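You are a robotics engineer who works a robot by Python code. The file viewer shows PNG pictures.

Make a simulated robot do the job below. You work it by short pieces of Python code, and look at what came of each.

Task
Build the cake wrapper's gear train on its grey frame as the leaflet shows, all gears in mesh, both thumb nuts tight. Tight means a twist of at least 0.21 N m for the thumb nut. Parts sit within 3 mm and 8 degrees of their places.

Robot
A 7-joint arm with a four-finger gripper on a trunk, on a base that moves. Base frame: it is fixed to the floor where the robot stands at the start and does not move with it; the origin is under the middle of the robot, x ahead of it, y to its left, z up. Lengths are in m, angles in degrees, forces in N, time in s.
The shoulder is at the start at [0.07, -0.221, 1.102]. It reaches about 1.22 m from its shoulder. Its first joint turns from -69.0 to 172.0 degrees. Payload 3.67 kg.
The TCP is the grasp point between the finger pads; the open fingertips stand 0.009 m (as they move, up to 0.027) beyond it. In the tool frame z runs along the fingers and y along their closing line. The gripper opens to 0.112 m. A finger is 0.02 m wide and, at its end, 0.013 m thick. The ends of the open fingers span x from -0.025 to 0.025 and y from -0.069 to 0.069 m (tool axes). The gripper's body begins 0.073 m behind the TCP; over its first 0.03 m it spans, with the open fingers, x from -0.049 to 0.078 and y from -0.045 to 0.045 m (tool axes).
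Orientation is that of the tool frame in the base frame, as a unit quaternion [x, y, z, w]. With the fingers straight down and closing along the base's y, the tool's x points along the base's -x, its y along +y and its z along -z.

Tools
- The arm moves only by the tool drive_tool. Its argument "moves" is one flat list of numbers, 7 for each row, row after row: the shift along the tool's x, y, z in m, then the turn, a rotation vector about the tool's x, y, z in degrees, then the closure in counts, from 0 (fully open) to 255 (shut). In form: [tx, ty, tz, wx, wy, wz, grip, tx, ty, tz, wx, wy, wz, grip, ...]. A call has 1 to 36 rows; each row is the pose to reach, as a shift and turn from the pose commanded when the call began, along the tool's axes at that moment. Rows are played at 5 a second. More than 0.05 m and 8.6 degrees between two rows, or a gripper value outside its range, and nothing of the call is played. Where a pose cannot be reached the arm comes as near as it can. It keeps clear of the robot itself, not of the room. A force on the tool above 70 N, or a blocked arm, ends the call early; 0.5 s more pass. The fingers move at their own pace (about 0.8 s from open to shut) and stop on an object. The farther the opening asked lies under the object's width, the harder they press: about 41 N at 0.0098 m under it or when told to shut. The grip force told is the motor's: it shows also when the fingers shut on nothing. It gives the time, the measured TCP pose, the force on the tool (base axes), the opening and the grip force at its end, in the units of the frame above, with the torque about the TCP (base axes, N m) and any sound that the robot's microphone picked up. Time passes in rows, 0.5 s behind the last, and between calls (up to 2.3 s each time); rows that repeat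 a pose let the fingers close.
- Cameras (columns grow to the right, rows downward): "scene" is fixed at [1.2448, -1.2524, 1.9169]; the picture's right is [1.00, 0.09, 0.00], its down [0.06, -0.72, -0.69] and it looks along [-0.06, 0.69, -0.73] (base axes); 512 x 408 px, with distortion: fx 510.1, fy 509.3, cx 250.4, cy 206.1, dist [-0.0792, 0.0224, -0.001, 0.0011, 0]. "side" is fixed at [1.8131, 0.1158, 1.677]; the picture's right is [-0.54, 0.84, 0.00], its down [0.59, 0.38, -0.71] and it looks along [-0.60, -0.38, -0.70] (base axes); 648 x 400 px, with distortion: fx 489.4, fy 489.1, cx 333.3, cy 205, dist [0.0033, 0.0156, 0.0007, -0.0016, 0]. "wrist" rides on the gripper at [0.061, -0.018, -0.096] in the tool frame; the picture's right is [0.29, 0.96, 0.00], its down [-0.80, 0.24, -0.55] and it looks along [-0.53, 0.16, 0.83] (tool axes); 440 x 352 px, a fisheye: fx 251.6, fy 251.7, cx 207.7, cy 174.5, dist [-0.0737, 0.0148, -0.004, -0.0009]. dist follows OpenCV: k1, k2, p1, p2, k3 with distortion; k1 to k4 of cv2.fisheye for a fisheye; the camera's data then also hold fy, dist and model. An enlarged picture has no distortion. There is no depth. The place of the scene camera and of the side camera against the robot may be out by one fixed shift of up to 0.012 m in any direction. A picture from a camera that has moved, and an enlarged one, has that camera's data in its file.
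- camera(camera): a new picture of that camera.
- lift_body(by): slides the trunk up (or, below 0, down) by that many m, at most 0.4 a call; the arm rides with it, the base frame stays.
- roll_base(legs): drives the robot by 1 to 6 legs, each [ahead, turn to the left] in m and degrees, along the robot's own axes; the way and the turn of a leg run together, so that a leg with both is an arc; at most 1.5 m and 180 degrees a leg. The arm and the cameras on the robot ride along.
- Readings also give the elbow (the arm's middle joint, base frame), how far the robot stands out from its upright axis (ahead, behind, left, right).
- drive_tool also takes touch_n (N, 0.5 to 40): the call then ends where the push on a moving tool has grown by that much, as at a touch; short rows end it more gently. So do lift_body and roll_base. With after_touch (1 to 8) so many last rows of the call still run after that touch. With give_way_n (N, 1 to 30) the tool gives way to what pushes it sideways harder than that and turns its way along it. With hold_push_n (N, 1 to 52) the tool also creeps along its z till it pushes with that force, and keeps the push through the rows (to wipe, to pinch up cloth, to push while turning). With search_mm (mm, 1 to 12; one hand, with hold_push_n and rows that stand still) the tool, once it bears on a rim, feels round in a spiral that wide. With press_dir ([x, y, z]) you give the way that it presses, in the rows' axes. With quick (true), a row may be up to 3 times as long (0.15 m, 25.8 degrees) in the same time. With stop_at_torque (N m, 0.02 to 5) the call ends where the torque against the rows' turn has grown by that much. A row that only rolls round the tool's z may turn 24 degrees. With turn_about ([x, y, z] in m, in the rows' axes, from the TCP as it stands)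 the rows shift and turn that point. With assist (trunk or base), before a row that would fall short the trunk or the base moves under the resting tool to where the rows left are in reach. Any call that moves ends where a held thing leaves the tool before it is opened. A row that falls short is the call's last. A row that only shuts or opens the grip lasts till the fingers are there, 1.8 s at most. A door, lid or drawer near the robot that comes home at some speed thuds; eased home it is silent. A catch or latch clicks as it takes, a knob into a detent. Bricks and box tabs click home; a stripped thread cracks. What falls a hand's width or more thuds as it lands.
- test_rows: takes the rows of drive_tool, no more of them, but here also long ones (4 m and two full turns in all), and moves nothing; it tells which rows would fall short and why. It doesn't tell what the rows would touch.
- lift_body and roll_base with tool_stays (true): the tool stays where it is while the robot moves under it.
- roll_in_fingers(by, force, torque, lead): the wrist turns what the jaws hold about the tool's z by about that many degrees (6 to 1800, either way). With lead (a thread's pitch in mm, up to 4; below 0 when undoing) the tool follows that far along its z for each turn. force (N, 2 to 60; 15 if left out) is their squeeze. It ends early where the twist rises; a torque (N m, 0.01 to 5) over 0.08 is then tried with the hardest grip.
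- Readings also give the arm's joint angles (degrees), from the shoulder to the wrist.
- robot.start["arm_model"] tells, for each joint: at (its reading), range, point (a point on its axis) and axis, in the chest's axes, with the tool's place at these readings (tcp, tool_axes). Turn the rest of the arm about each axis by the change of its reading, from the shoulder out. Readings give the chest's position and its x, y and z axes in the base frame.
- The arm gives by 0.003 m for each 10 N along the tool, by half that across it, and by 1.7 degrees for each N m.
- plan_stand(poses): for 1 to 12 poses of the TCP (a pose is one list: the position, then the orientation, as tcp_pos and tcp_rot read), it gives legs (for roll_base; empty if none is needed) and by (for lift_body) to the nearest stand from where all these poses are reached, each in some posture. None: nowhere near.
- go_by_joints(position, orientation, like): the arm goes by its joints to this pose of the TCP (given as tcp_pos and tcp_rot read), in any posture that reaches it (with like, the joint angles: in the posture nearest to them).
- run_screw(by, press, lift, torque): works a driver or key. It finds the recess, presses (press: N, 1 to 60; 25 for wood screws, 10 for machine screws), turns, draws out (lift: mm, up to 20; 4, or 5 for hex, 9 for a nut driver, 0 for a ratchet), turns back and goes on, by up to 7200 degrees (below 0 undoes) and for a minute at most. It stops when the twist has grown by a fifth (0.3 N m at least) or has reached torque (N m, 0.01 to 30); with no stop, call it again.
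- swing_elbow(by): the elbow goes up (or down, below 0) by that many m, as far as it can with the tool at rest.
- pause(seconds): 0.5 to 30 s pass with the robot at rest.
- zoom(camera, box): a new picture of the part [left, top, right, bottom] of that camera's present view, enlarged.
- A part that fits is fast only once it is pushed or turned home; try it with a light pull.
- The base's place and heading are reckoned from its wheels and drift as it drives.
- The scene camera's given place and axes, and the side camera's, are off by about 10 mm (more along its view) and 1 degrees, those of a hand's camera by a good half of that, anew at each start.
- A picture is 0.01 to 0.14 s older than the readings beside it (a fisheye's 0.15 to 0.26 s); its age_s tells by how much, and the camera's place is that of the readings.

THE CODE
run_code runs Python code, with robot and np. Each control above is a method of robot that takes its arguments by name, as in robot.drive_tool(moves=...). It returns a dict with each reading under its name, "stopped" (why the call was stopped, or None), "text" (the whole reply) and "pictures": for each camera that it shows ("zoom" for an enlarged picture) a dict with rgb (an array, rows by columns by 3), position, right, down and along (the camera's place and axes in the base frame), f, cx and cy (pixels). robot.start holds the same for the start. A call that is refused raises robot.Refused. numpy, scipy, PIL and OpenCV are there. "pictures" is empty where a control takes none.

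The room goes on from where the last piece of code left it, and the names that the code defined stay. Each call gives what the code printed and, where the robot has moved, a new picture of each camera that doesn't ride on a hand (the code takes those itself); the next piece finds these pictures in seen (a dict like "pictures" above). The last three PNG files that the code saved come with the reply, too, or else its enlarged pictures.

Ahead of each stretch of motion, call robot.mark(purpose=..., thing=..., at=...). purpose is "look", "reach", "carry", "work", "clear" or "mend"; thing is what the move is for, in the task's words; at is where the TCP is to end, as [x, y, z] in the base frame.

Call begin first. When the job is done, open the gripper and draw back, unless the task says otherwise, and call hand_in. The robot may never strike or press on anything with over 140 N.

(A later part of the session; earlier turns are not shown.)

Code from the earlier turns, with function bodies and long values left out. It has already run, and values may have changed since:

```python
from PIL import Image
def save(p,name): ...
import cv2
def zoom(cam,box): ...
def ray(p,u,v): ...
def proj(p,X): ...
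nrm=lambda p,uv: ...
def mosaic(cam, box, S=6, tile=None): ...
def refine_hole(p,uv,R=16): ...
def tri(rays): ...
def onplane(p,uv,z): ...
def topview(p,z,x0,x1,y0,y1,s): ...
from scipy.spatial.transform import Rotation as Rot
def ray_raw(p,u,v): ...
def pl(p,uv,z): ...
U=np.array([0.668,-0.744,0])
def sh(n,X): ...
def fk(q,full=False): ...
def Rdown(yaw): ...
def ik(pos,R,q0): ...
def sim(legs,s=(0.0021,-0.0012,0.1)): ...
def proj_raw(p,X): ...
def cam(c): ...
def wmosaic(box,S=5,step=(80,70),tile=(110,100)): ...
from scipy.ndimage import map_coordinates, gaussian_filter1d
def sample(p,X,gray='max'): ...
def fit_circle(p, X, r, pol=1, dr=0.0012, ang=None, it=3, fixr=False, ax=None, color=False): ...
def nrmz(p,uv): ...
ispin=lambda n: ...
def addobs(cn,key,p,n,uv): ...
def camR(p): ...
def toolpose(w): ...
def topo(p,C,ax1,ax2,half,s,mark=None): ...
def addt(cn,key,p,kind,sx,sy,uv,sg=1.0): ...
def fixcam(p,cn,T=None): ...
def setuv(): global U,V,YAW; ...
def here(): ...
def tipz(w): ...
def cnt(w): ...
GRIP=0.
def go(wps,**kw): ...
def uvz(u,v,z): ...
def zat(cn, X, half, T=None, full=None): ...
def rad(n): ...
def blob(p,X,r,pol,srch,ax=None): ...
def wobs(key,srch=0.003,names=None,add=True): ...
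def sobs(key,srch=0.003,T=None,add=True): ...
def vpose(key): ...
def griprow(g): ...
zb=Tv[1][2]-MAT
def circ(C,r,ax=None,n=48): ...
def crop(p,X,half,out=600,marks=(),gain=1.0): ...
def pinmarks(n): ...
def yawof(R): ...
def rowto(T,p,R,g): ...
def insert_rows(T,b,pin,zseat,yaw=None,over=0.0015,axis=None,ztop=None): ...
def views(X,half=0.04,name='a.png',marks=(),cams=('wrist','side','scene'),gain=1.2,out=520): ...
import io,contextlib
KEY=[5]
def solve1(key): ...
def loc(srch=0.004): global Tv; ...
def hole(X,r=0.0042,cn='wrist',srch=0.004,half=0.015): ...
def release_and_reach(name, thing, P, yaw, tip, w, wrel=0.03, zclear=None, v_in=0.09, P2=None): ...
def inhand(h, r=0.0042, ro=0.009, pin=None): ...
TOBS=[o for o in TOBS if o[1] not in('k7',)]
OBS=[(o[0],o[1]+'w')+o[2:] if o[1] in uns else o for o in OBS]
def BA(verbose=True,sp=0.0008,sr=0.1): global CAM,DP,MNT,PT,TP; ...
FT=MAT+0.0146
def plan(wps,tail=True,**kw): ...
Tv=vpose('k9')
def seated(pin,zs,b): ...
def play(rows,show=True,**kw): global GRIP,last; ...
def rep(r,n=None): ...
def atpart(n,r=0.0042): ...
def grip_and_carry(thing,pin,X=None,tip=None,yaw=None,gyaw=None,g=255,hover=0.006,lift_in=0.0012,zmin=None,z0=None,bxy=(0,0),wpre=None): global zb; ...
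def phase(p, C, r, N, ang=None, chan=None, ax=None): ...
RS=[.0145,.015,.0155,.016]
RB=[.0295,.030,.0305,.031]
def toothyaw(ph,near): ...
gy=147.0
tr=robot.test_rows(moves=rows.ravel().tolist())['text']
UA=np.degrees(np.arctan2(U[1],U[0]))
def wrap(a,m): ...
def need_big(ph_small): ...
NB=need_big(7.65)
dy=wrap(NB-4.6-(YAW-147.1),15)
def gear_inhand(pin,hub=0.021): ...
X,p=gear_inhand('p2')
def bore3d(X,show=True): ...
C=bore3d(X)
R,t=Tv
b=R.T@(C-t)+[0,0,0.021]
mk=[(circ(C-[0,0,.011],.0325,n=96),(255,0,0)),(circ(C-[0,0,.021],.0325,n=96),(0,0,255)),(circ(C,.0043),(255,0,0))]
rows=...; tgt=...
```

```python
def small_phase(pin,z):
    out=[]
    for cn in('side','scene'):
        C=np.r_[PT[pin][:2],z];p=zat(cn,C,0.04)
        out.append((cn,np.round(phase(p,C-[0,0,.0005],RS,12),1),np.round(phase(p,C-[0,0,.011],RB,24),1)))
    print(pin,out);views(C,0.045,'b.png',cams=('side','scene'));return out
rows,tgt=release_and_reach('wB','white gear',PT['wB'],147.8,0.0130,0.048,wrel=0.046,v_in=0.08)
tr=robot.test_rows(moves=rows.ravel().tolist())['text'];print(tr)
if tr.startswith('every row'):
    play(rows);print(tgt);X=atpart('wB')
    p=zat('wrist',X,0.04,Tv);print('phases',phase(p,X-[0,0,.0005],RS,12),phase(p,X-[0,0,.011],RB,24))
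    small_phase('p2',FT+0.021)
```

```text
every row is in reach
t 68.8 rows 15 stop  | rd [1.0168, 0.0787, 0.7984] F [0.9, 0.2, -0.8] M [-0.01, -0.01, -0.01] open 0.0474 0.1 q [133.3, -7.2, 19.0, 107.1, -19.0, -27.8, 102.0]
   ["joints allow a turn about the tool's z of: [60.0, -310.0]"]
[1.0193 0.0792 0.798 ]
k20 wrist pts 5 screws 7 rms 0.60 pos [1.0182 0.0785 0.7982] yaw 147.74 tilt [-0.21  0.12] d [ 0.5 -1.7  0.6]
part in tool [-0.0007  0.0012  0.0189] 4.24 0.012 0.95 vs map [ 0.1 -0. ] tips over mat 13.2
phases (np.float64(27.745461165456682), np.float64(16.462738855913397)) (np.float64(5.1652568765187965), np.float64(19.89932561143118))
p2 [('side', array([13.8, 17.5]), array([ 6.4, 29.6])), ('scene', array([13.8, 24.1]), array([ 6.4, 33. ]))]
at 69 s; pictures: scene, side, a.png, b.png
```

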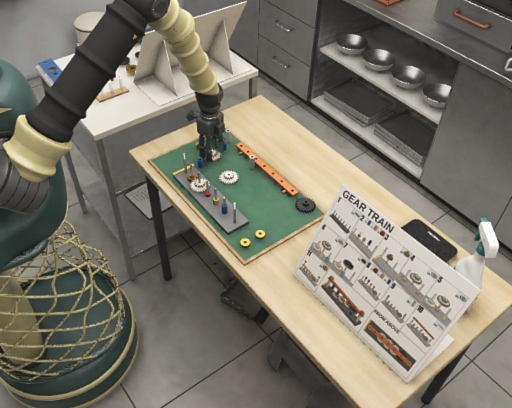

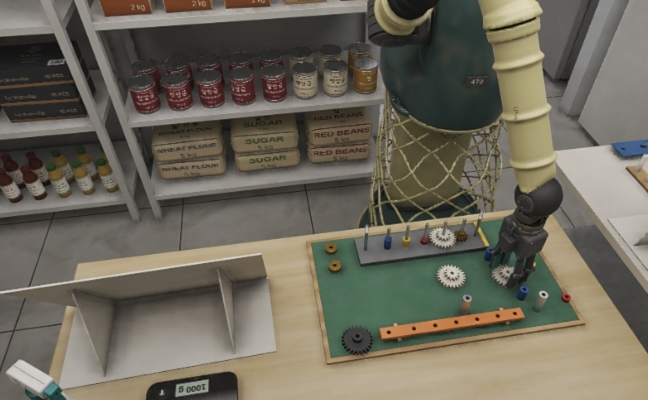

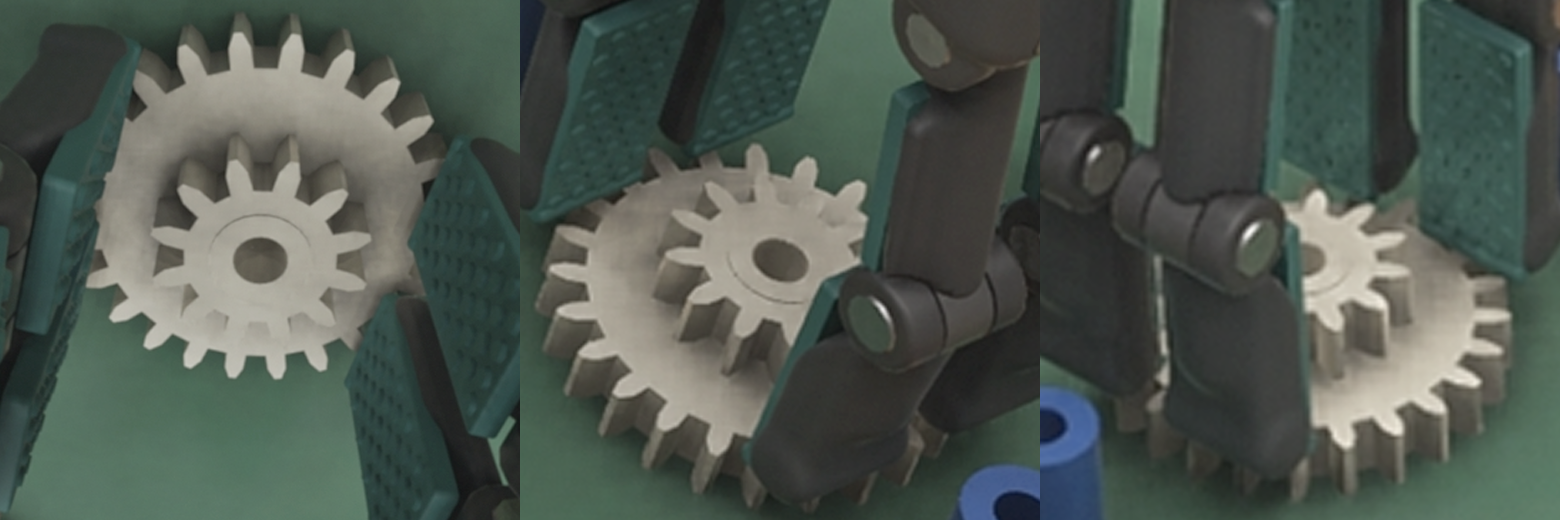

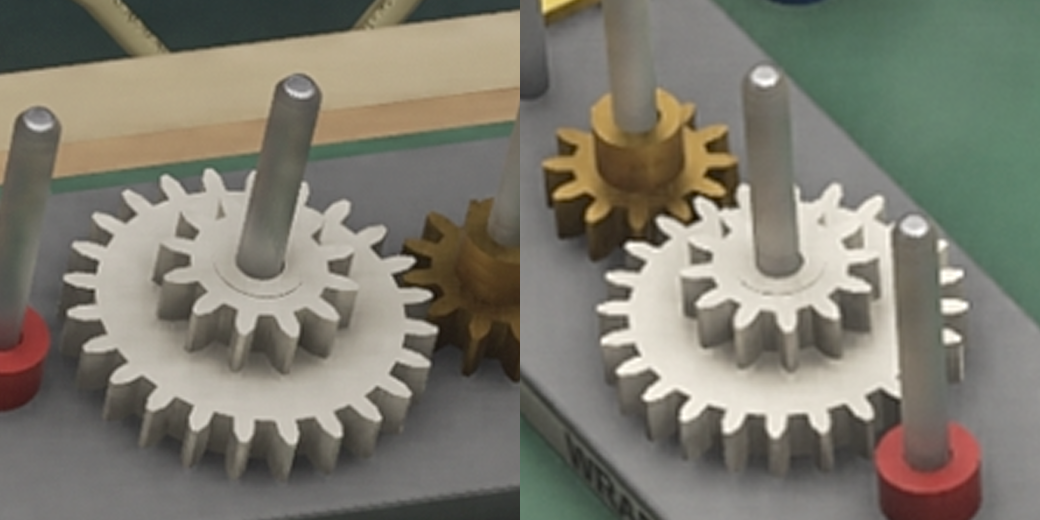

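```python
NB=need_big(13.85);dy=wrap(NB-5.2-(YAW-147.75),15);print(NB,dy)
grip_and_carry('white gear','p3',X=X,tip=0.0125,gyaw=147.75,g=198,lift_in=0.001,zmin=PT['p3'][2]+0.025+0.039,yaw=YAW+dy,wpre=0.042)
def gear_check(pin):
    global C
    loc();X,p=gear_inhand(pin);C=bore3d(X);R,t=Tv
    ph=phase(p,C-[0,0,.0005],RS,12);pb=phase(p,C-[0,0,.011],RB,24)
    b=R.T@(C-t)+[0,0,0.021];print('phases',np.round(ph,1),np.round(pb,1),'need',round(NB,1),'b',b,'pin',R.T@(PT[pin]-t))
    mk=[(circ(C-[0,0,.011],.0325,n=96),(255,0,0)),(circ(C-[0,0,.021],.0325,n=96),(0,0,255)),(circ(C,.0043),(255,0,0))]
    views(C-[0,0,.011],.04,'b.png',marks=mk)
    return b,wrap(NB-(ph[0]+7.5),15)
b,dyaw=gear_check('p3');print(dyaw)
```

```text
3.512125661964177 -0.8959581126785956
t 72.1 rows 14 stop  | rd [1.0337, -0.1199, 0.8813] F [-1.0, -0.1, 0.0] M [0.0, -0.02, 0.0] open 0.0308 20.1 q [149.1, 3.8, 7.9, 126.8, -18.3, -24.2, 105.1]
   ["joints allow a turn about the tool's z of: [110.0, -320.0]"]
target [ 1.0339 -0.1211  0.8815] zb 0.0383
k21 wrist pts 12 screws 6 rms 0.40 pos [ 1.0346 -0.1201  0.8808] yaw 131.20 tilt [-0.01 -0.2 ] d [ 0.2  0.1 -1.6]
wrist hole [ 0.0013 -0.0002  0.0173] 4.2 0.013 0.96
bore [0.0007 0.     0.0183] dz -1.0 score 42.8
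phases [11.5 12.3] [3.5 8.4] need 3.5 b [0.0007 0.     0.0393] pin [-0.0002 -0.001   0.0436]
-0.44593666224402995
at 72 s; pictures: scene, side, b.png
```

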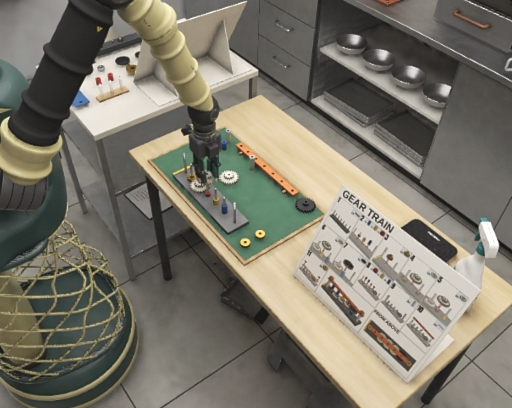

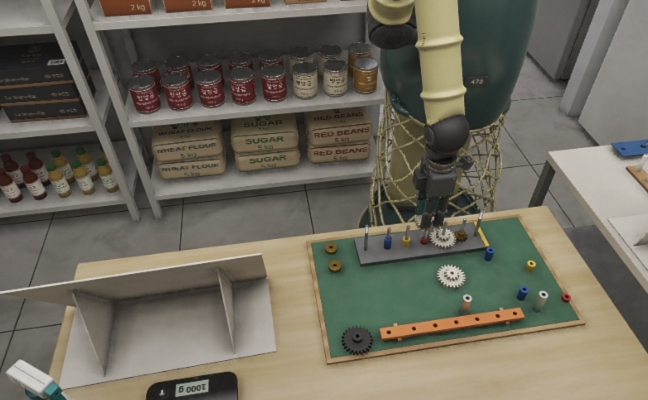

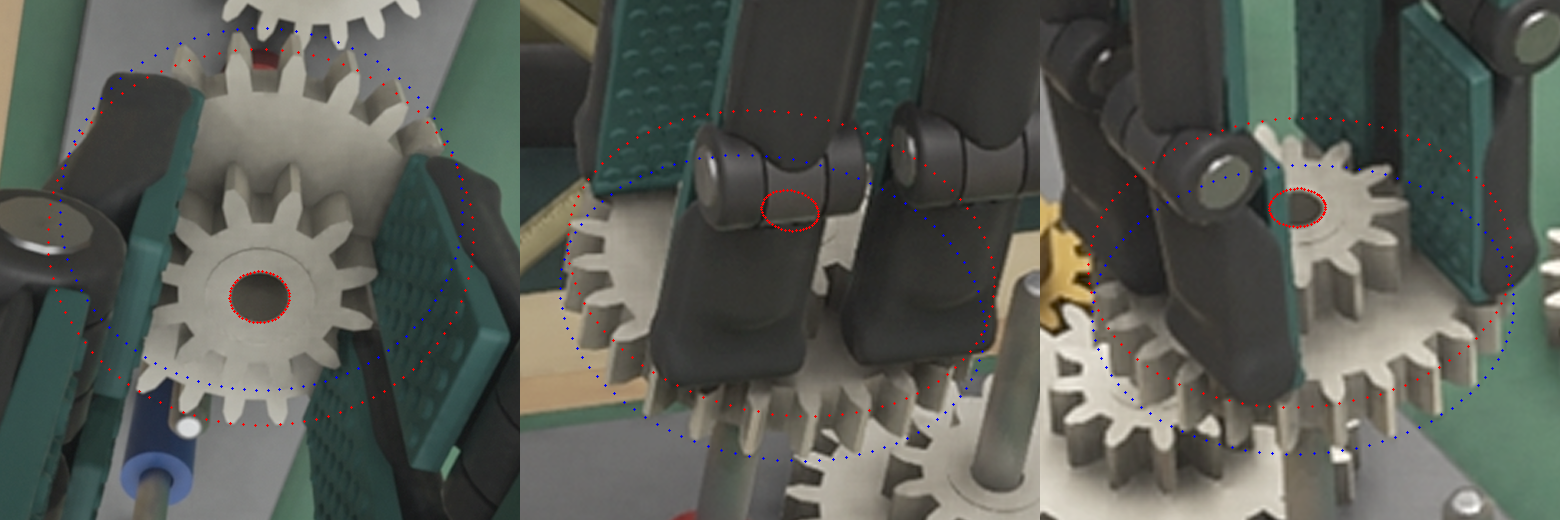

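```python
b,dyaw=gear_check('p3')
rows,tgt=insert_rows(Tv,b,'p3',FT+0.0105,over=0.002,yaw=yawof(Tv[0])+dyaw*.5)
robot.mark(purpose='carry',thing='white gear',at=tgt.tolist())
play(rows,touch_n=6);print(tgt)
seated('p3',FT+0.0105,b)
```

```text
k22 wrist pts 12 screws 6 rms 0.40 pos [ 1.0346 -0.1201  0.8808] yaw 131.20 tilt [-0.01 -0.2 ] d [ 0.2  0.1 -1.7]
wrist hole [ 0.0013 -0.0002  0.0173] 4.2 0.013 0.96
bore [0.0007 0.     0.0183] dz -1.0 score 42.9
phases [11.5 11.8] [3.5 8. ] need 3.5 b [0.0007 0.     0.0393] pin [-0.0002 -0.001   0.0435]
t 73.3 rows 13 stop stopped in row 4: the force on the tool changed by as much as was asked; the commanded pose now lies on the ro | rd [1.0337, -0.1207, 0.8755] F [-0.9, 0.2, -0.2] M [0.0, 0.01, -0.01] open 0.0308 20.3 q [148.6, 4.1, 7.6, 127.1, -18.3, -23.1, 104.7]
   ["joints allow a turn about the tool's z of: [110.0, -320.0]"]
[ 1.0344 -0.1216  0.8226]
k23 wrist pts 13 screws 6 rms 0.82 pos [ 1.0346 -0.122   0.8747] yaw 131.24 tilt [-0.13  0.3 ] d [ 0.   0.2 -0.7]
underside over seat 52.2 mm xy [ 0.1 -0.2]
at 73 s; pictures: scene, side, b.png, a.png
```

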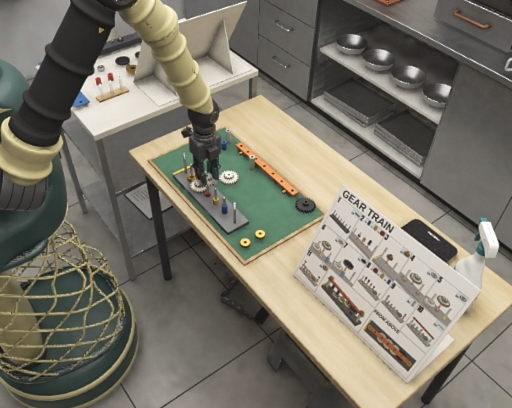

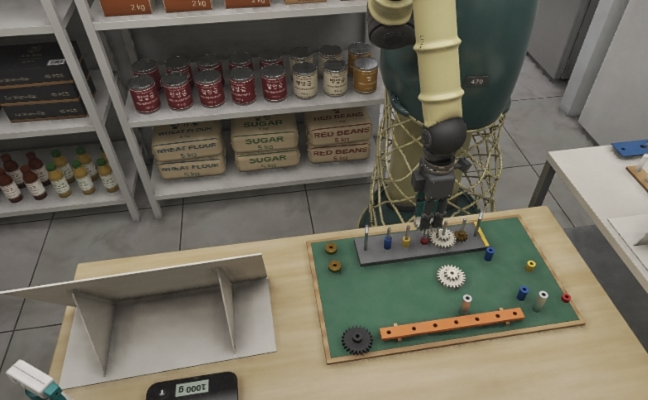

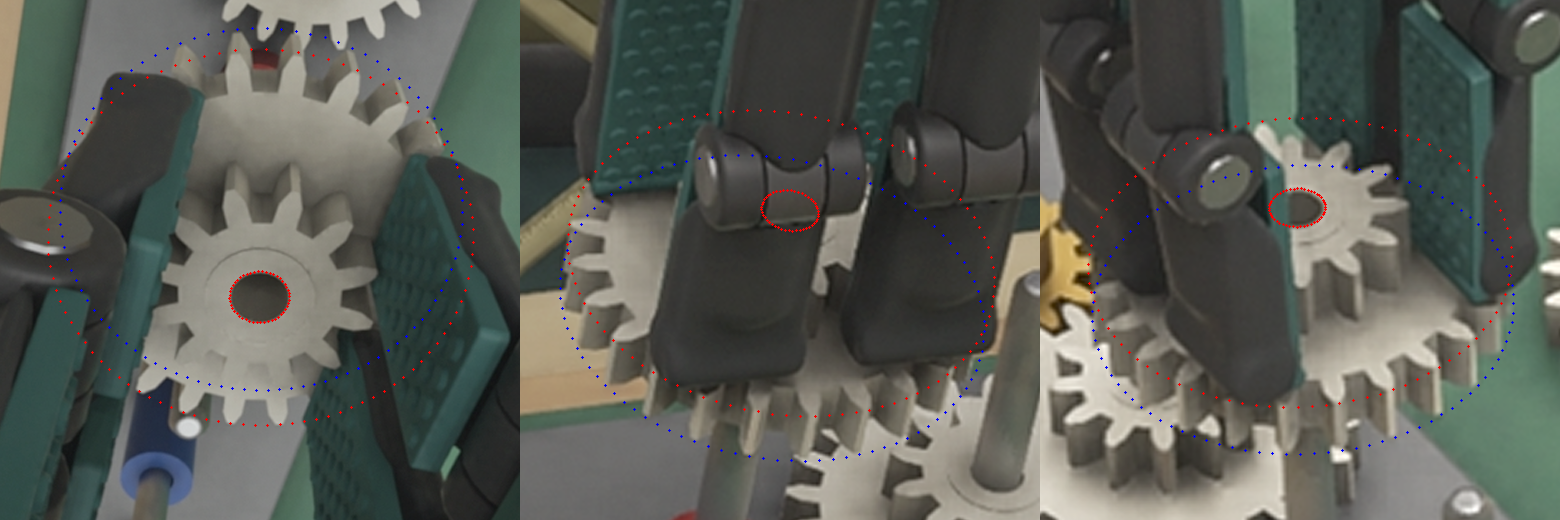

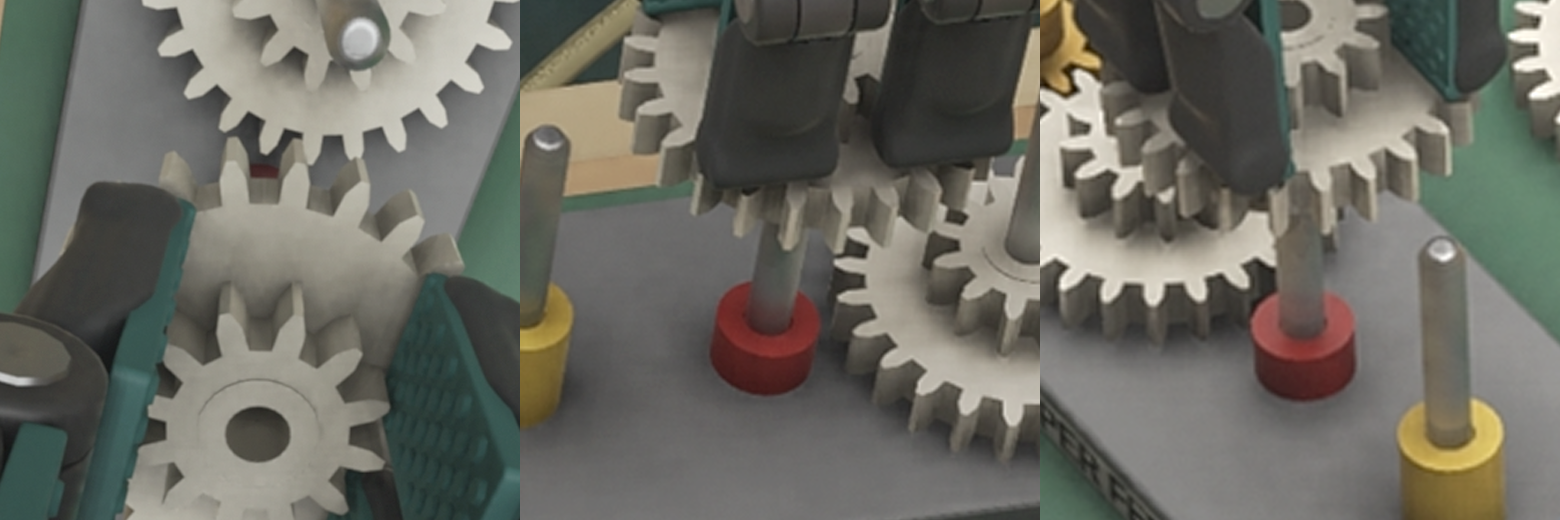

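```python
b2,dyaw=gear_check('p3')
def tooth_outline(N):
    prof={24:[(.0272,.00175),(.0285,.0018),(.030,.0016),(.0315,.001),(.0323,.00062)],12:[(.0124,.00145),(.0138,.0016),(.015,.00155),(.0163,.0011),(.0173,.0006)]}[N]
    P=[];Nn=[]
    for (r0,w0),(r1,w1) in zip(prof[:-1],prof[1:]):
        for s in(1,-1):
            P.append([(r0+r1)/2,s*(w0+w1)/2]);n=np.array([-(w1-w0),s*(r1-r0)]);Nn.append(n/np.linalg.norm(n))
    P.append([prof[-1][0]+.00015,0]);Nn.append([1,0])
    a=np.pi/N;rr={24:.0269,12:.0119}[N];P.append([rr*np.cos(a),rr*np.sin(a)]);Nn.append([-0+np.cos(a),np.sin(a)])
    P=np.array(P);Nn=np.array(Nn,float);o=[];on=[]
    for k in range(N):
        c,s=np.cos(2*np.pi*k/N),np.sin(2*np.pi*k/N);M=np.array([[c,-s],[s,c]]);o.append(P@M.T);on.append(Nn@M.T)
    return np.vstack(o),np.vstack(on)
from scipy.optimize import minimize
def fit_gear(C,ph,small=True,show='c.png'):
    pics=[zat(cn,C-[0,0,.008],0.042,Tv) for cn in('wrist','side','scene')]
    G=[cv2.GaussianBlur(np.log(p['rgb'].astype(np.float32).mean(2)+8),(0,0),0.7) for p in pics]
    pb,nb=tooth_outline(24);ps,ns=tooth_outline(12);M=Rot.from_euler('z',7.5,degrees=True).as_matrix()
    P=np.c_[pb,np.full(len(pb),-.011)]@M.T;Nn=np.c_[nb,0*nb[:,0]]@M.T
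    if small: P=np.vstack([P,np.c_[ps,np.full(len(ps),-.0005)]]);Nn=np.vstack([Nn,np.c_[ns,0*ns[:,0]]])
    a=np.radians(np.arange(0,360,8));D=np.stack([np.cos(a),np.sin(a),0*a],-1);P=np.vstack([P,D*.00425]);Nn=np.vstack([Nn,-D])
    def pose(x): return Rot.from_rotvec(np.radians([x[3],x[4],0])).as_matrix()@Rot.from_euler('z',ph+x[5],degrees=True).as_matrix(),C+x[:3]/1000
    def f(x,e):
        R,t=pose(x);tot=0
        for p,g in zip(pics,G):
            A=proj(p,(P-e*Nn)@R.T+t);B=proj(p,(P+e*Nn)@R.T+t)
            d=map_coordinates(g,[A[:,1],A[:,0]],order=1,mode='nearest')-map_coordinates(g,[B[:,1],B[:,0]],order=1,mode='nearest')
            tot+=np.tanh(d/.5).mean()
        return -tot
    x=np.zeros(6)
    for e in(.0008,.0004): x=minimize(f,x,args=(e,),method='Nelder-Mead',options=dict(initial_simplex=np.vstack([x,x+np.eye(6)*.5]),xatol=.01,fatol=1e-5,maxiter=1500)).x
    R,t=pose(x)
    Image.fromarray(np.hstack([crop(p,t-[0,0,.008],.038,520,[(P@R.T+t,(255,0,0))]) for p in pics])).save(show)
    ax=-(Tv[0].T@R[:,2]);bb=Tv[0].T@(t-0.021*R[:,2]-Tv[1])
    print('gear fit',np.round(x,2),'axis in tool (deg)',np.round(np.degrees(ax[:2]),2),'b',bb,'bottom vs pins',[np.round((t-0.021*R[:,2]-PT[n])*1000,1) for n in('p3','p4','p5') if np.linalg.norm((t-PT[n])[:2])<.01])
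    return bb,ax,ph+x[5]
bb,ax,ph=fit_gear(C,11.3)
p=zat('wrist',PT['p2'],.01,Tv);print(fit_circle(p,PT['p2'],.0021,-1),PT['p2'])
```

```text
k24 wrist pts 13 screws 6 rms 0.83 pos [ 1.0346 -0.122   0.8748] yaw 131.24 tilt [-0.13  0.29] d [ 0.   0.2 -0.6]
wrist hole [ 0.0013 -0.0002  0.0173] 4.19 0.011 0.96
bore [ 0.0008 -0.      0.0181] dz -0.8 score 55.5
phases [11.4 13.2] [3.6 9.6] need 3.5 b [ 0.0008 -0.      0.0391] pin [0.0009 0.     0.0375]
gear fit [ 0.17 -0.04 -0.32 -0.02  0.21 -0.09] axis in tool (deg) [-0.19 -0.27] b [ 0.0006 -0.      0.0394] bottom vs pins [array([ 0.2, -0.3, -1.9])]
(array([ 1.0032, -0.0873,  0.8372]), np.float64(0.002164236308772204), np.float64(0.05818729332274364)) [ 1.0035 -0.0872  0.8372]
at 73 s; pictures: b.png, c.png
```

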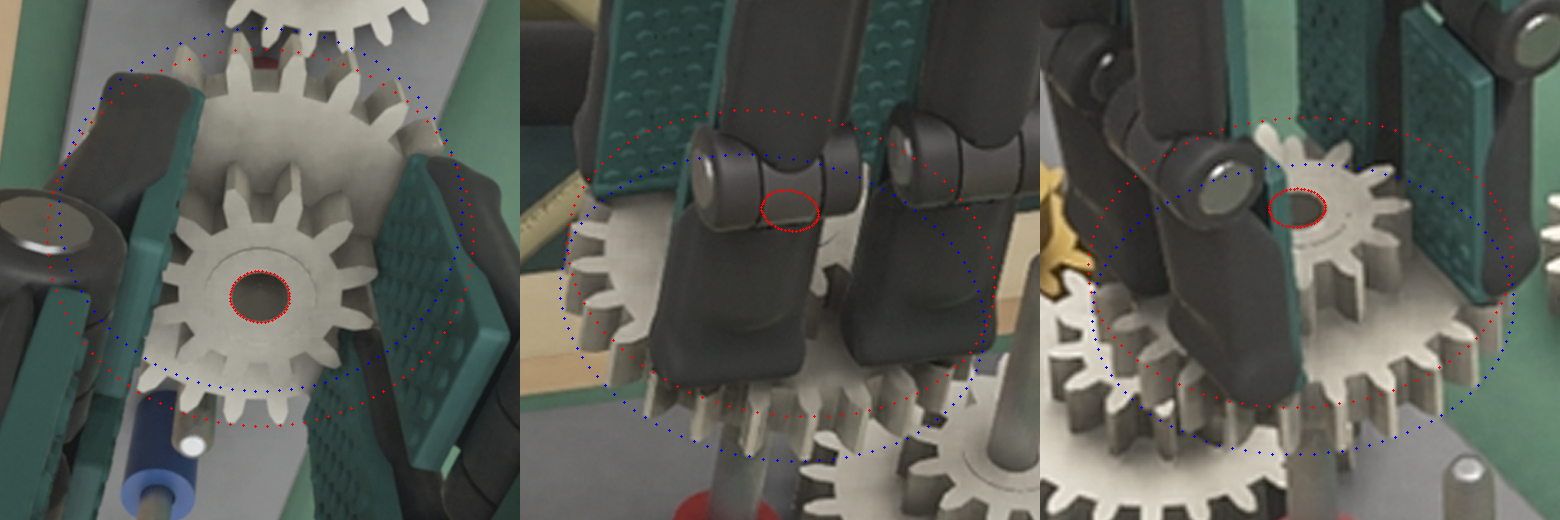

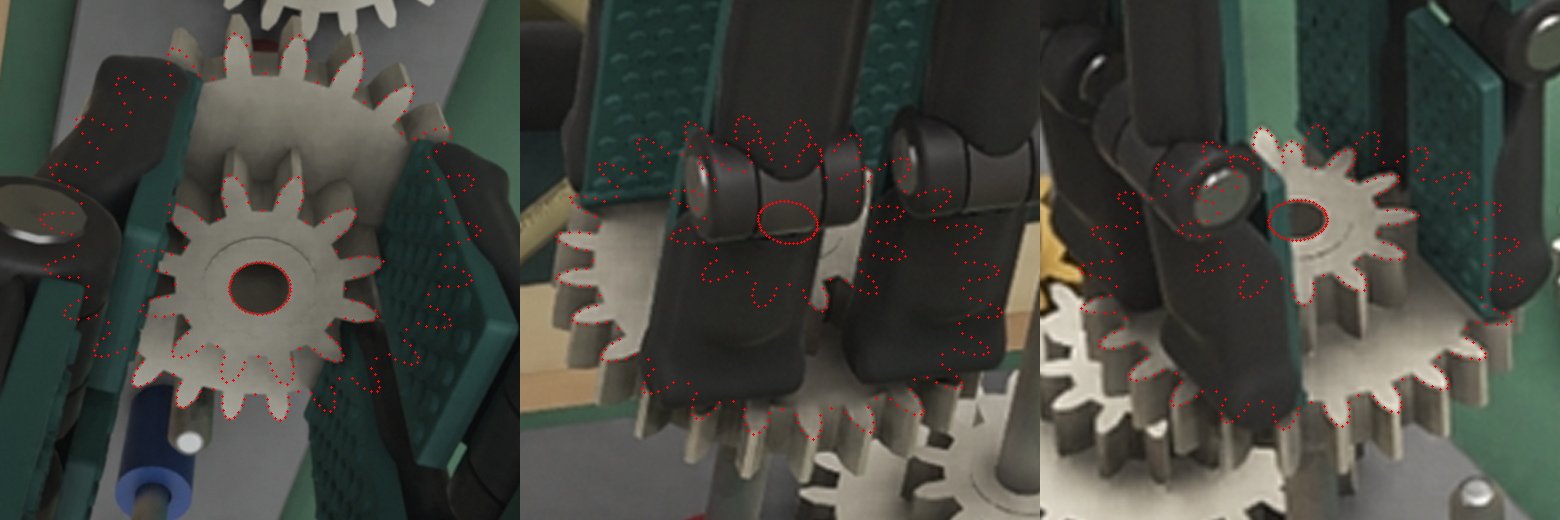

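```python
def down_rows(dist,dxy=(0,0),step=0.005):
    n=int(np.ceil(dist/step));R,t=Tv
    return np.array([rowto(Tv,t+np.r_[dxy,-dist*k/n],R,GRIP) for k in range(1,n+1)])
b=bb;dist=(Tv[1]+Tv[0]@b)[2]-(FT+0.0105)+0.002
play(down_rows(dist,(-0.0001,0.0002)),touch_n=9)
seated('p3',FT+0.0105,b)
```

```text
t 75.8 rows 11 stop  | rd [1.0342, -0.1205, 0.8216] F [-2.6, -3.1, 2.6] M [-0.09, 0.02, 0.03] open 0.0308 20.3 q [142.7, 2.0, 6.5, 126.6, -17.8, -17.3, 104.4]
   ["joints allow a turn about the tool's z of: [120.0, -320.0]"]
k25 wrist pts 3 screws 6 rms 2.83 pos [ 1.036  -0.1219  0.8233] yaw 131.31 tilt [0.16 0.03] d [ 0.8 -0.2  1.6]
underside over seat 0.6 mm xy [ 1.8 -0.4]
at 76 s; pictures: scene, side, a.png
```

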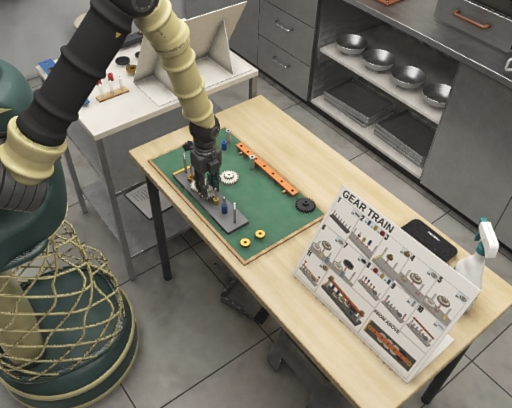

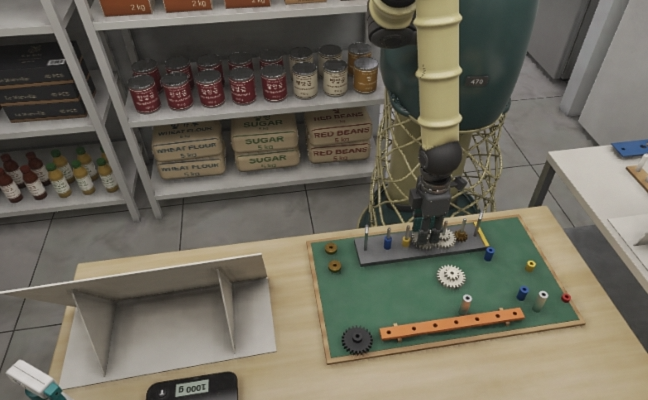

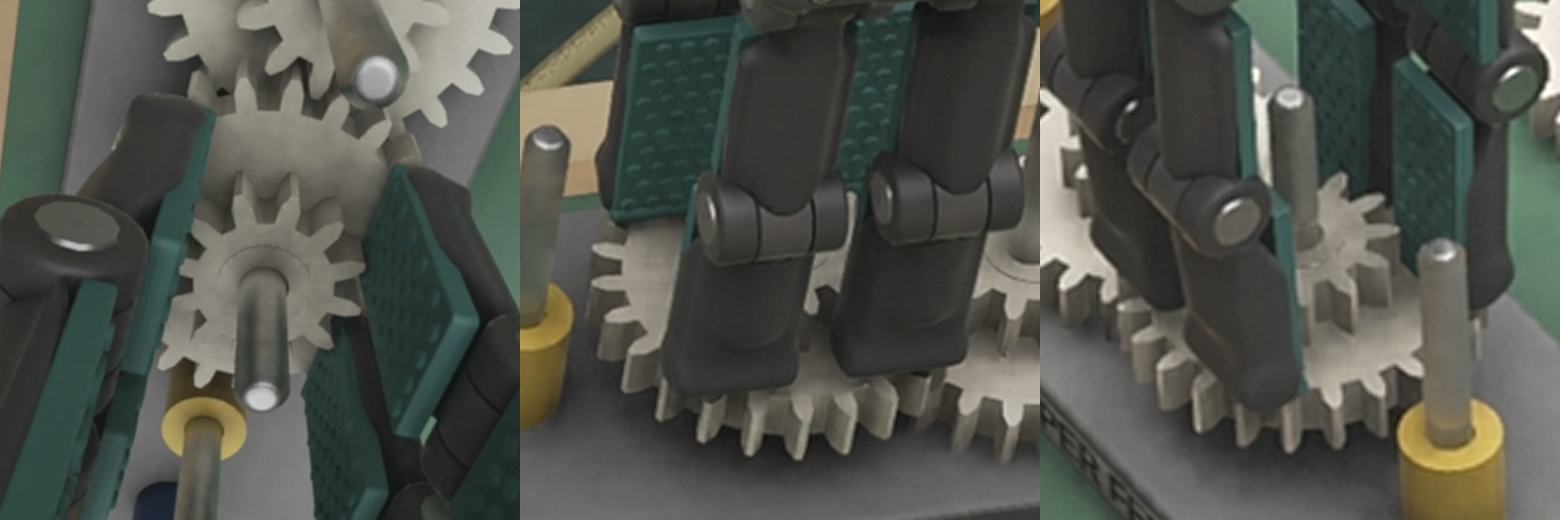

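```python
def loc(srch=0.004):
    global Tv,OBS
    KEY[0]+=1;key='k%d'%KEY[0]
    with contextlib.redirect_stdout(io.StringIO()):
        o=wobs(key,srch=srch);so=sobs(key,srch=srch)
    s=solve1(key);rms=np.sqrt(np.mean(s.fun**2));note=''
    if rms>1.0 and sum(x[2]>.35 for x in so)>=5:
        OBS=[q for q in OBS if q[1]!=key];s=solve1(key);note='(wrist picture stale, left out)'
    Tv=vpose(key)
    print(key,'wrist pts',len(o),'screws',sum(x[2]>.35 for x in so),'rms %.2f'%rms,'pos',Tv[1],'yaw %.2f'%yawof(Tv[0]),'tilt',np.round(np.degrees(Tv[0][:2,2]),2),'d',np.round(s.x[3:]*1000,1),note)
    return Tv
OBS=[o for o in OBS if o[1] not in('k25','k23','k24','k21')];TOBS=[o for o in TOBS if o[1] not in('k25','k23','k24','k21')]
loc();print('underside over seat',((Tv[1]+Tv[0]@b)[2]-FT-0.0105)*1000)
rows,tgt=release_and_reach('wC','white gear',PT['wC'],133.4,0.0130,0.048,wrel=0.046,v_in=0.08,zclear=PT['p3'][2]+0.008)
tr=robot.test_rows(moves=rows.ravel().tolist())['text'];print(tr)
if tr.startswith('every row'):
    play(rows);print(tgt);X=atpart('wC')
    p=zat('wrist',X,0.04,Tv);print('phases',phase(p,X-[0,0,.0005],RS,12),phase(p,X-[0,0,.011],RB,24))
    small_phase('p3',FT+0.0315)
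```

```text
k26 wrist pts 3 screws 6 rms 2.83 pos [ 1.0345 -0.1217  0.8227] yaw 131.25 tilt [-0.25  0.1 ] d [-0.6  0.   1. ] (wrist picture stale, left out)
underside over seat -0.010325548829339878
every row is in reach
t 79.1 rows 13 stop  | rd [1.0896, -0.025, 0.796] F [-0.9, 0.0, 0.4] M [0.01, 0.0, -0.03] open 0.0476 0.0 q [134.9, -0.5, 9.9, 111.9, -16.7, -23.8, 104.2]
   ["joints allow a turn about the tool's z of: [100.0, -320.0]"]
[ 1.0898 -0.0263  0.798 ]
k27 wrist pts 5 screws 7 rms 0.34 pos [ 1.0903 -0.0264  0.7967] yaw 133.15 tilt [0.35 0.22] d [0.1 0.2 0.6] 
part in tool [ 0.0002 -0.0004  0.0173] 4.23 0.01 0.97 vs map [ 0.2 -0.1] tips over mat 11.7
phases (np.float64(13.624969712167497), np.float64(17.833496944349843)) (np.float64(6.107917829226778), np.float64(20.365693605718658))
p3 [('side', array([10.9, 17.7]), array([ 3.8, 21.3])), ('scene', array([11.5, 24.4]), array([ 3.7, 31.7]))]
at 79 s; pictures: scene, side, a.png, b.png
```

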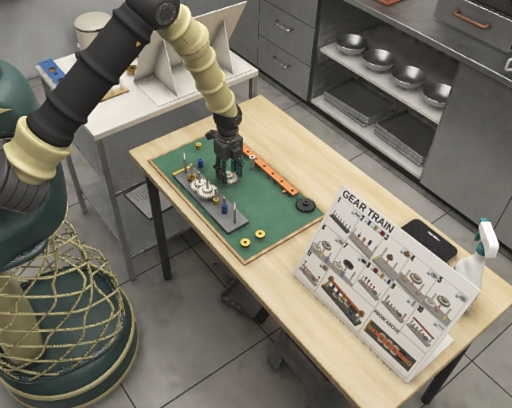

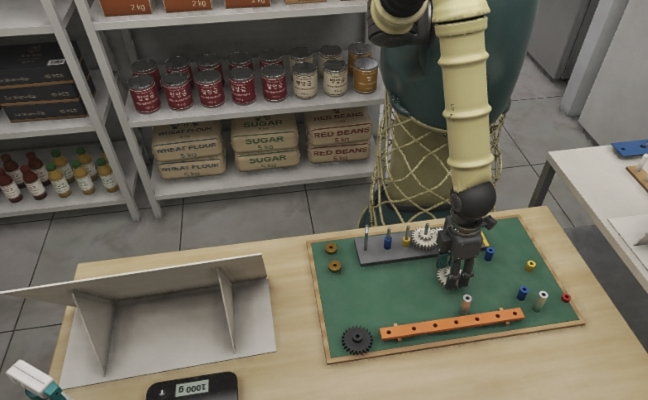

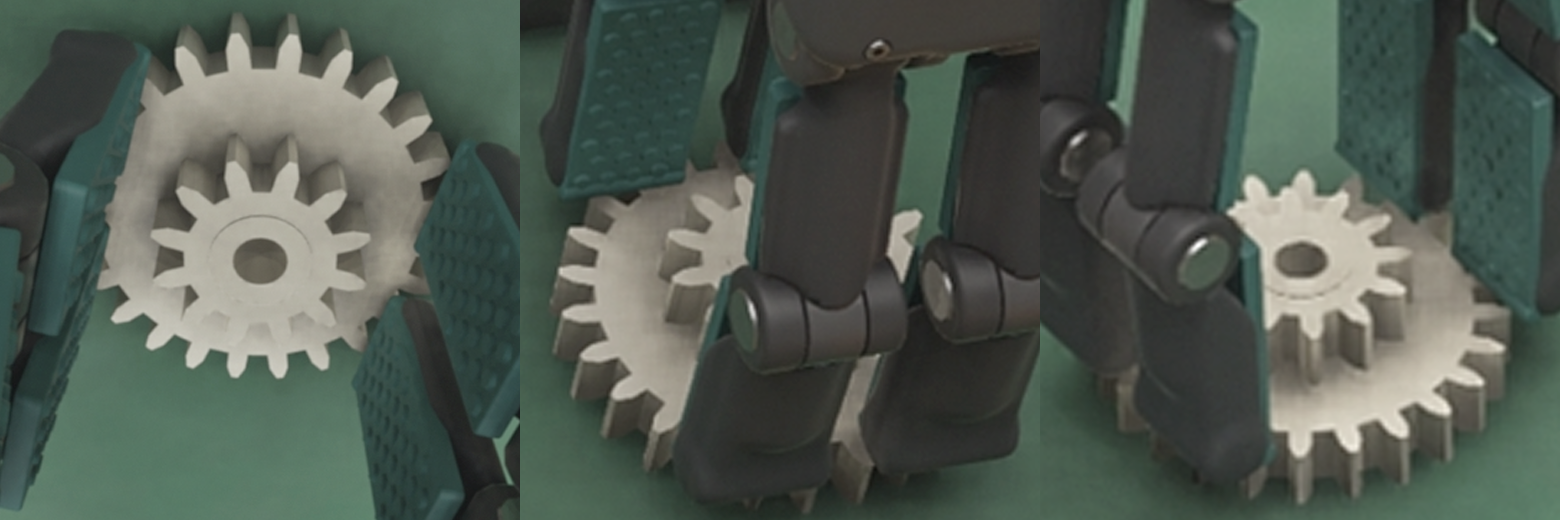

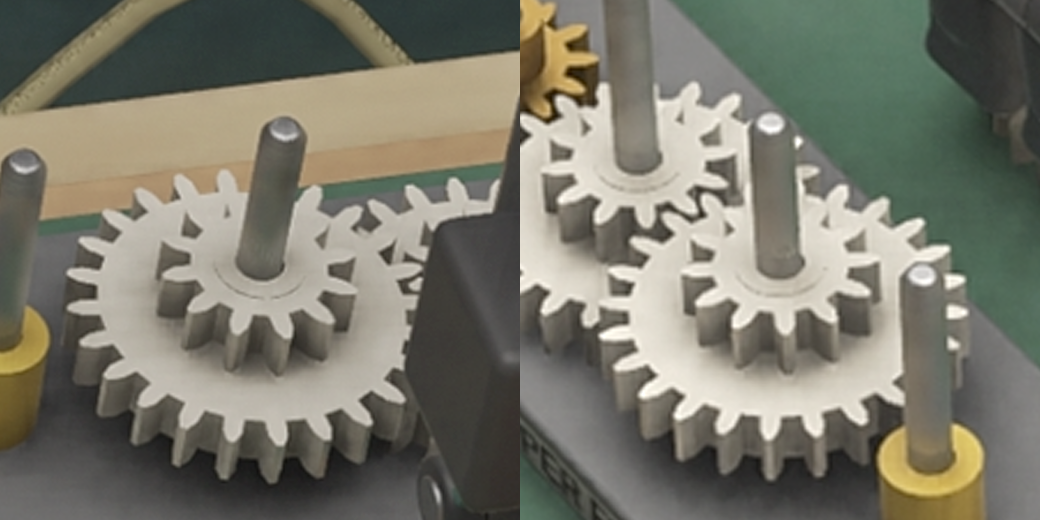

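```python
NB=need_big(11.25);dy=wrap(NB-6.05-(YAW-133.5),15);print(NB,dy)
grip_and_carry('white gear','p4',X=X,tip=0.0122,gyaw=133.5,g=198,lift_in=0.0005,hover=0.007,zmin=PT['p3'][2]+0.022+0.039,yaw=YAW+dy,wpre=0.042)
b,dyaw=gear_check('p4');print(dyaw)
bb,ax,ph=fit_gear(C,NB+7.5,show='b.png')
```

```text
4.812125661964181 0.30404188732140813
t 82.2 rows 13 stop  | rd [1.0642, -0.1551, 0.8823] F [0.2, -0.3, -0.1] M [0.01, -0.02, -0.03] open 0.0305 19.9 q [149.5, 7.3, 4.0, 126.3, -19.8, -25.0, 100.4]
   ["joints allow a turn about the tool's z of: [120.0, -320.0]"]
target [ 1.0643 -0.1551  0.8828] zb 0.038500000000000034
k28 wrist pts 12 screws 6 rms 0.62 pos [ 1.0644 -0.1548  0.8828] yaw 132.15 tilt [-0.18 -0.18] d [-0.4  0.7  0.4] 
wrist hole [ 0.0003 -0.      0.0175] 4.21 0.012 0.96
bore [0.0001 0.     0.0179] dz -0.4 score 46.8
phases [12.7 13. ] [4.7 7.5] need 4.8 b [0.0001 0.     0.0389] pin [-0.0001 -0.      0.0455]
-0.39847086925247766
gear fit [ 0.13  0.11 -0.12 -0.4   0.71 -0.08] axis in tool (deg) [ 0.19 -0.55] b [ 0.0001 -0.      0.039 ] bottom vs pins [array([-0.1,  0.2,  6.5])]
at 82 s; pictures: scene, side, b.png
```

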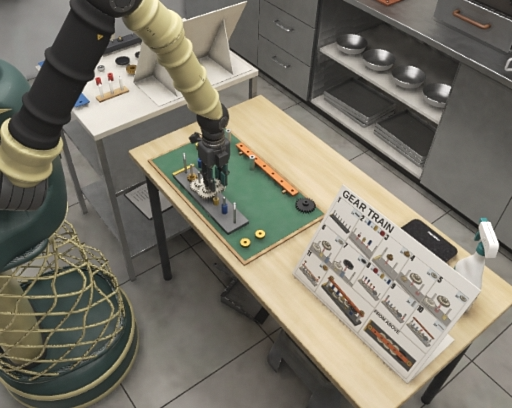

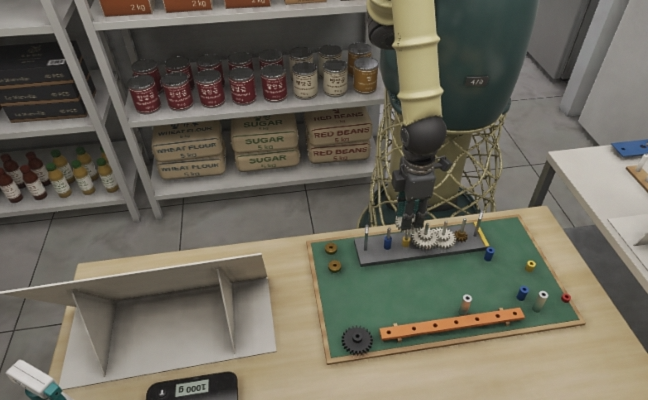

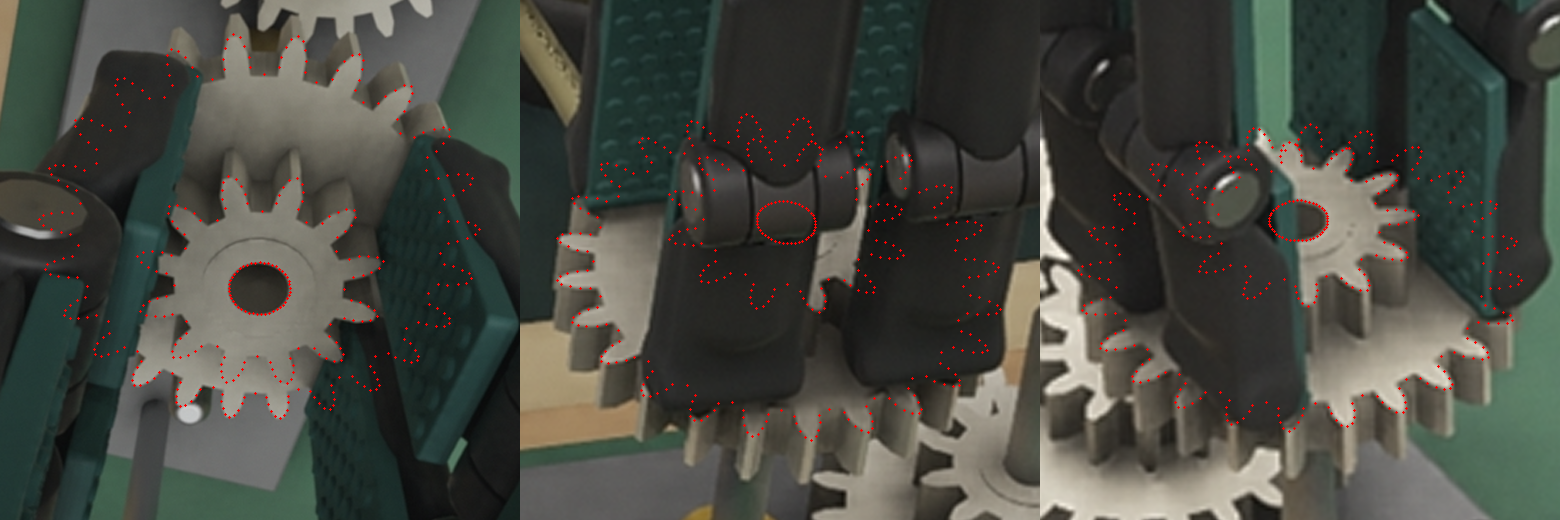

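```python
b=bb
rows,tgt=insert_rows(Tv,b,'p4',FT+0.021,over=0.0025)
robot.mark(purpose='carry',thing='white gear',at=tgt.tolist())
play(rows,touch_n=8);print(tgt)
seated('p4',FT+0.021,b)
```

```text
t 85.2 rows 11 stop stopped in row 11: the force on the tool changed by as much as was asked; the commanded pose now lies on the r | rd [1.0637, -0.1539, 0.8317] F [0.0, 0.5, 0.9] M [-0.02, 0.02, 0.01] open 0.0305 20.7 q [143.9, 6.0, 3.3, 126.3, -22.0, -18.8, 102.5]
   ["joints allow a turn about the tool's z of: [130.0, -320.0]"]
[ 1.0644 -0.1551  0.8328]
k29 wrist pts 6 screws 7 rms 0.51 pos [ 1.0643 -0.1552  0.8323] yaw 132.15 tilt [ 0.3 -0.1] d [-0.5 -0.6  0.2] 
underside over seat -0.5 mm xy [ 0.1 -0.1]
at 85 s; pictures: scene, side, a.png
```

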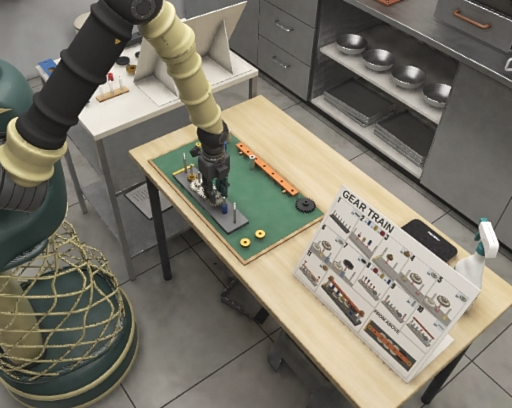

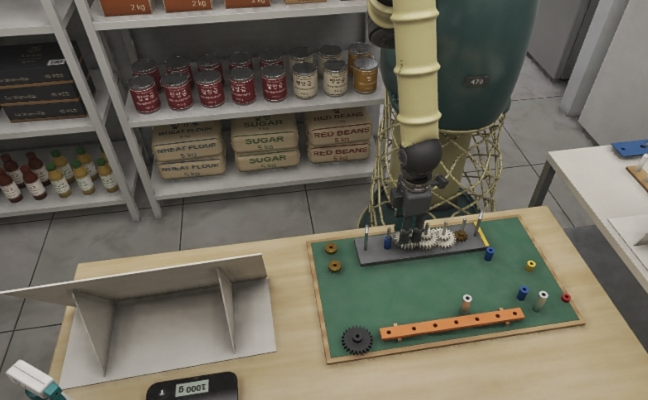

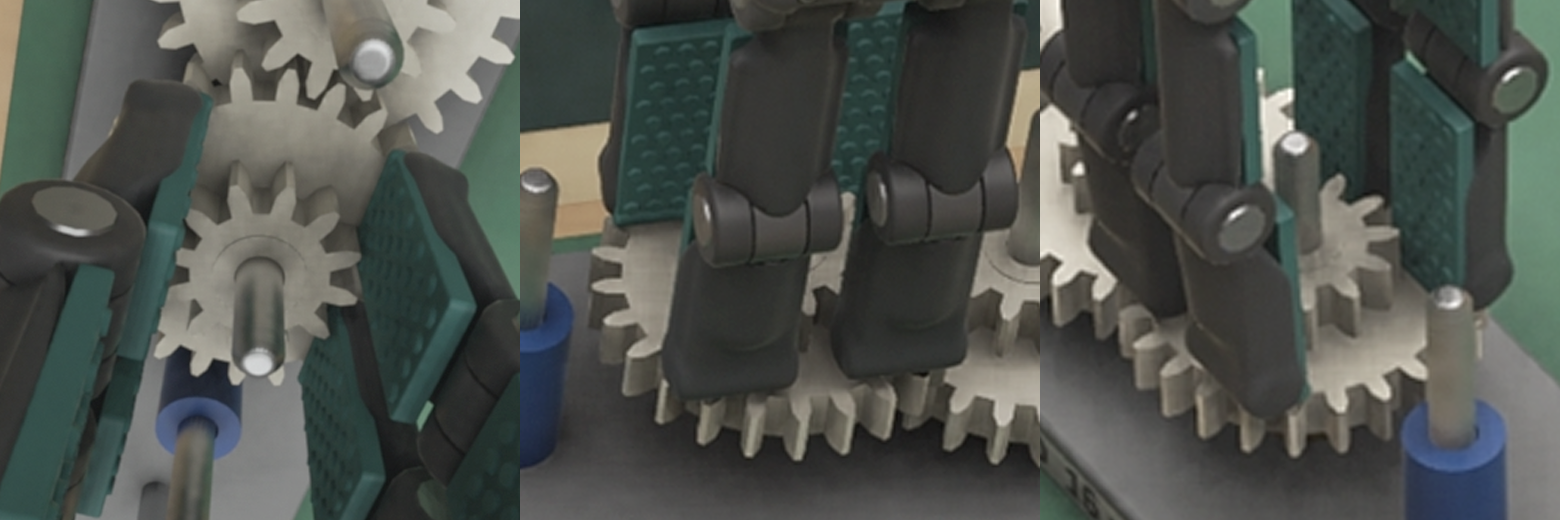

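```python
rows,tgt=release_and_reach('black','black gear',PT['black'],YAW,0.0135,0.036,wrel=0.046,v_in=0.08)
tr=robot.test_rows(moves=rows.ravel().tolist())['text'];print(tr)
if tr.startswith('every row'):
    play(rows);print(tgt);X=atpart('black')
    p=zat('wrist',X,0.04,Tv);print('phases',phase(p,X-[0,0,.011],RB,24,chan=(1,-.6,.6)))
    small_phase('p4',FT+0.042)
```

```text
every row is in reach
t 89.3 rows 17 stop  | rd [1.3427, -0.1241, 0.7983] F [-0.8, -0.2, 0.9] M [-0.02, -0.01, -0.01] open 0.0357 0.1 q [125.6, 18.1, 5.3, 86.3, -22.5, -41.1, 88.0]
   ["joints allow a turn about the tool's z of: [140.0, -290.0]"]
[ 1.3423 -0.1257  0.7985]
k30 wrist pts 1 screws 8 rms 0.62 pos [ 1.3415 -0.1249  0.7973] yaw 132.26 tilt [-0.43  0.14] d [-1.9 -0.   1.2] 
part in tool [-0.0016  0.0004  0.0181] 4.25 0.01 0.96 vs map [ 0.4 -0.1] tips over mat 12.3
phases (np.float64(3.7872246620458037), np.float64(2.1931440380399447))
p4 [('side', array([12. , 18.3]), array([ 4.6, 23.4])), ('scene', array([12.5, 26. ]), array([ 4.8, 33.5]))]
at 89 s; pictures: scene, side, a.png, b.png
```

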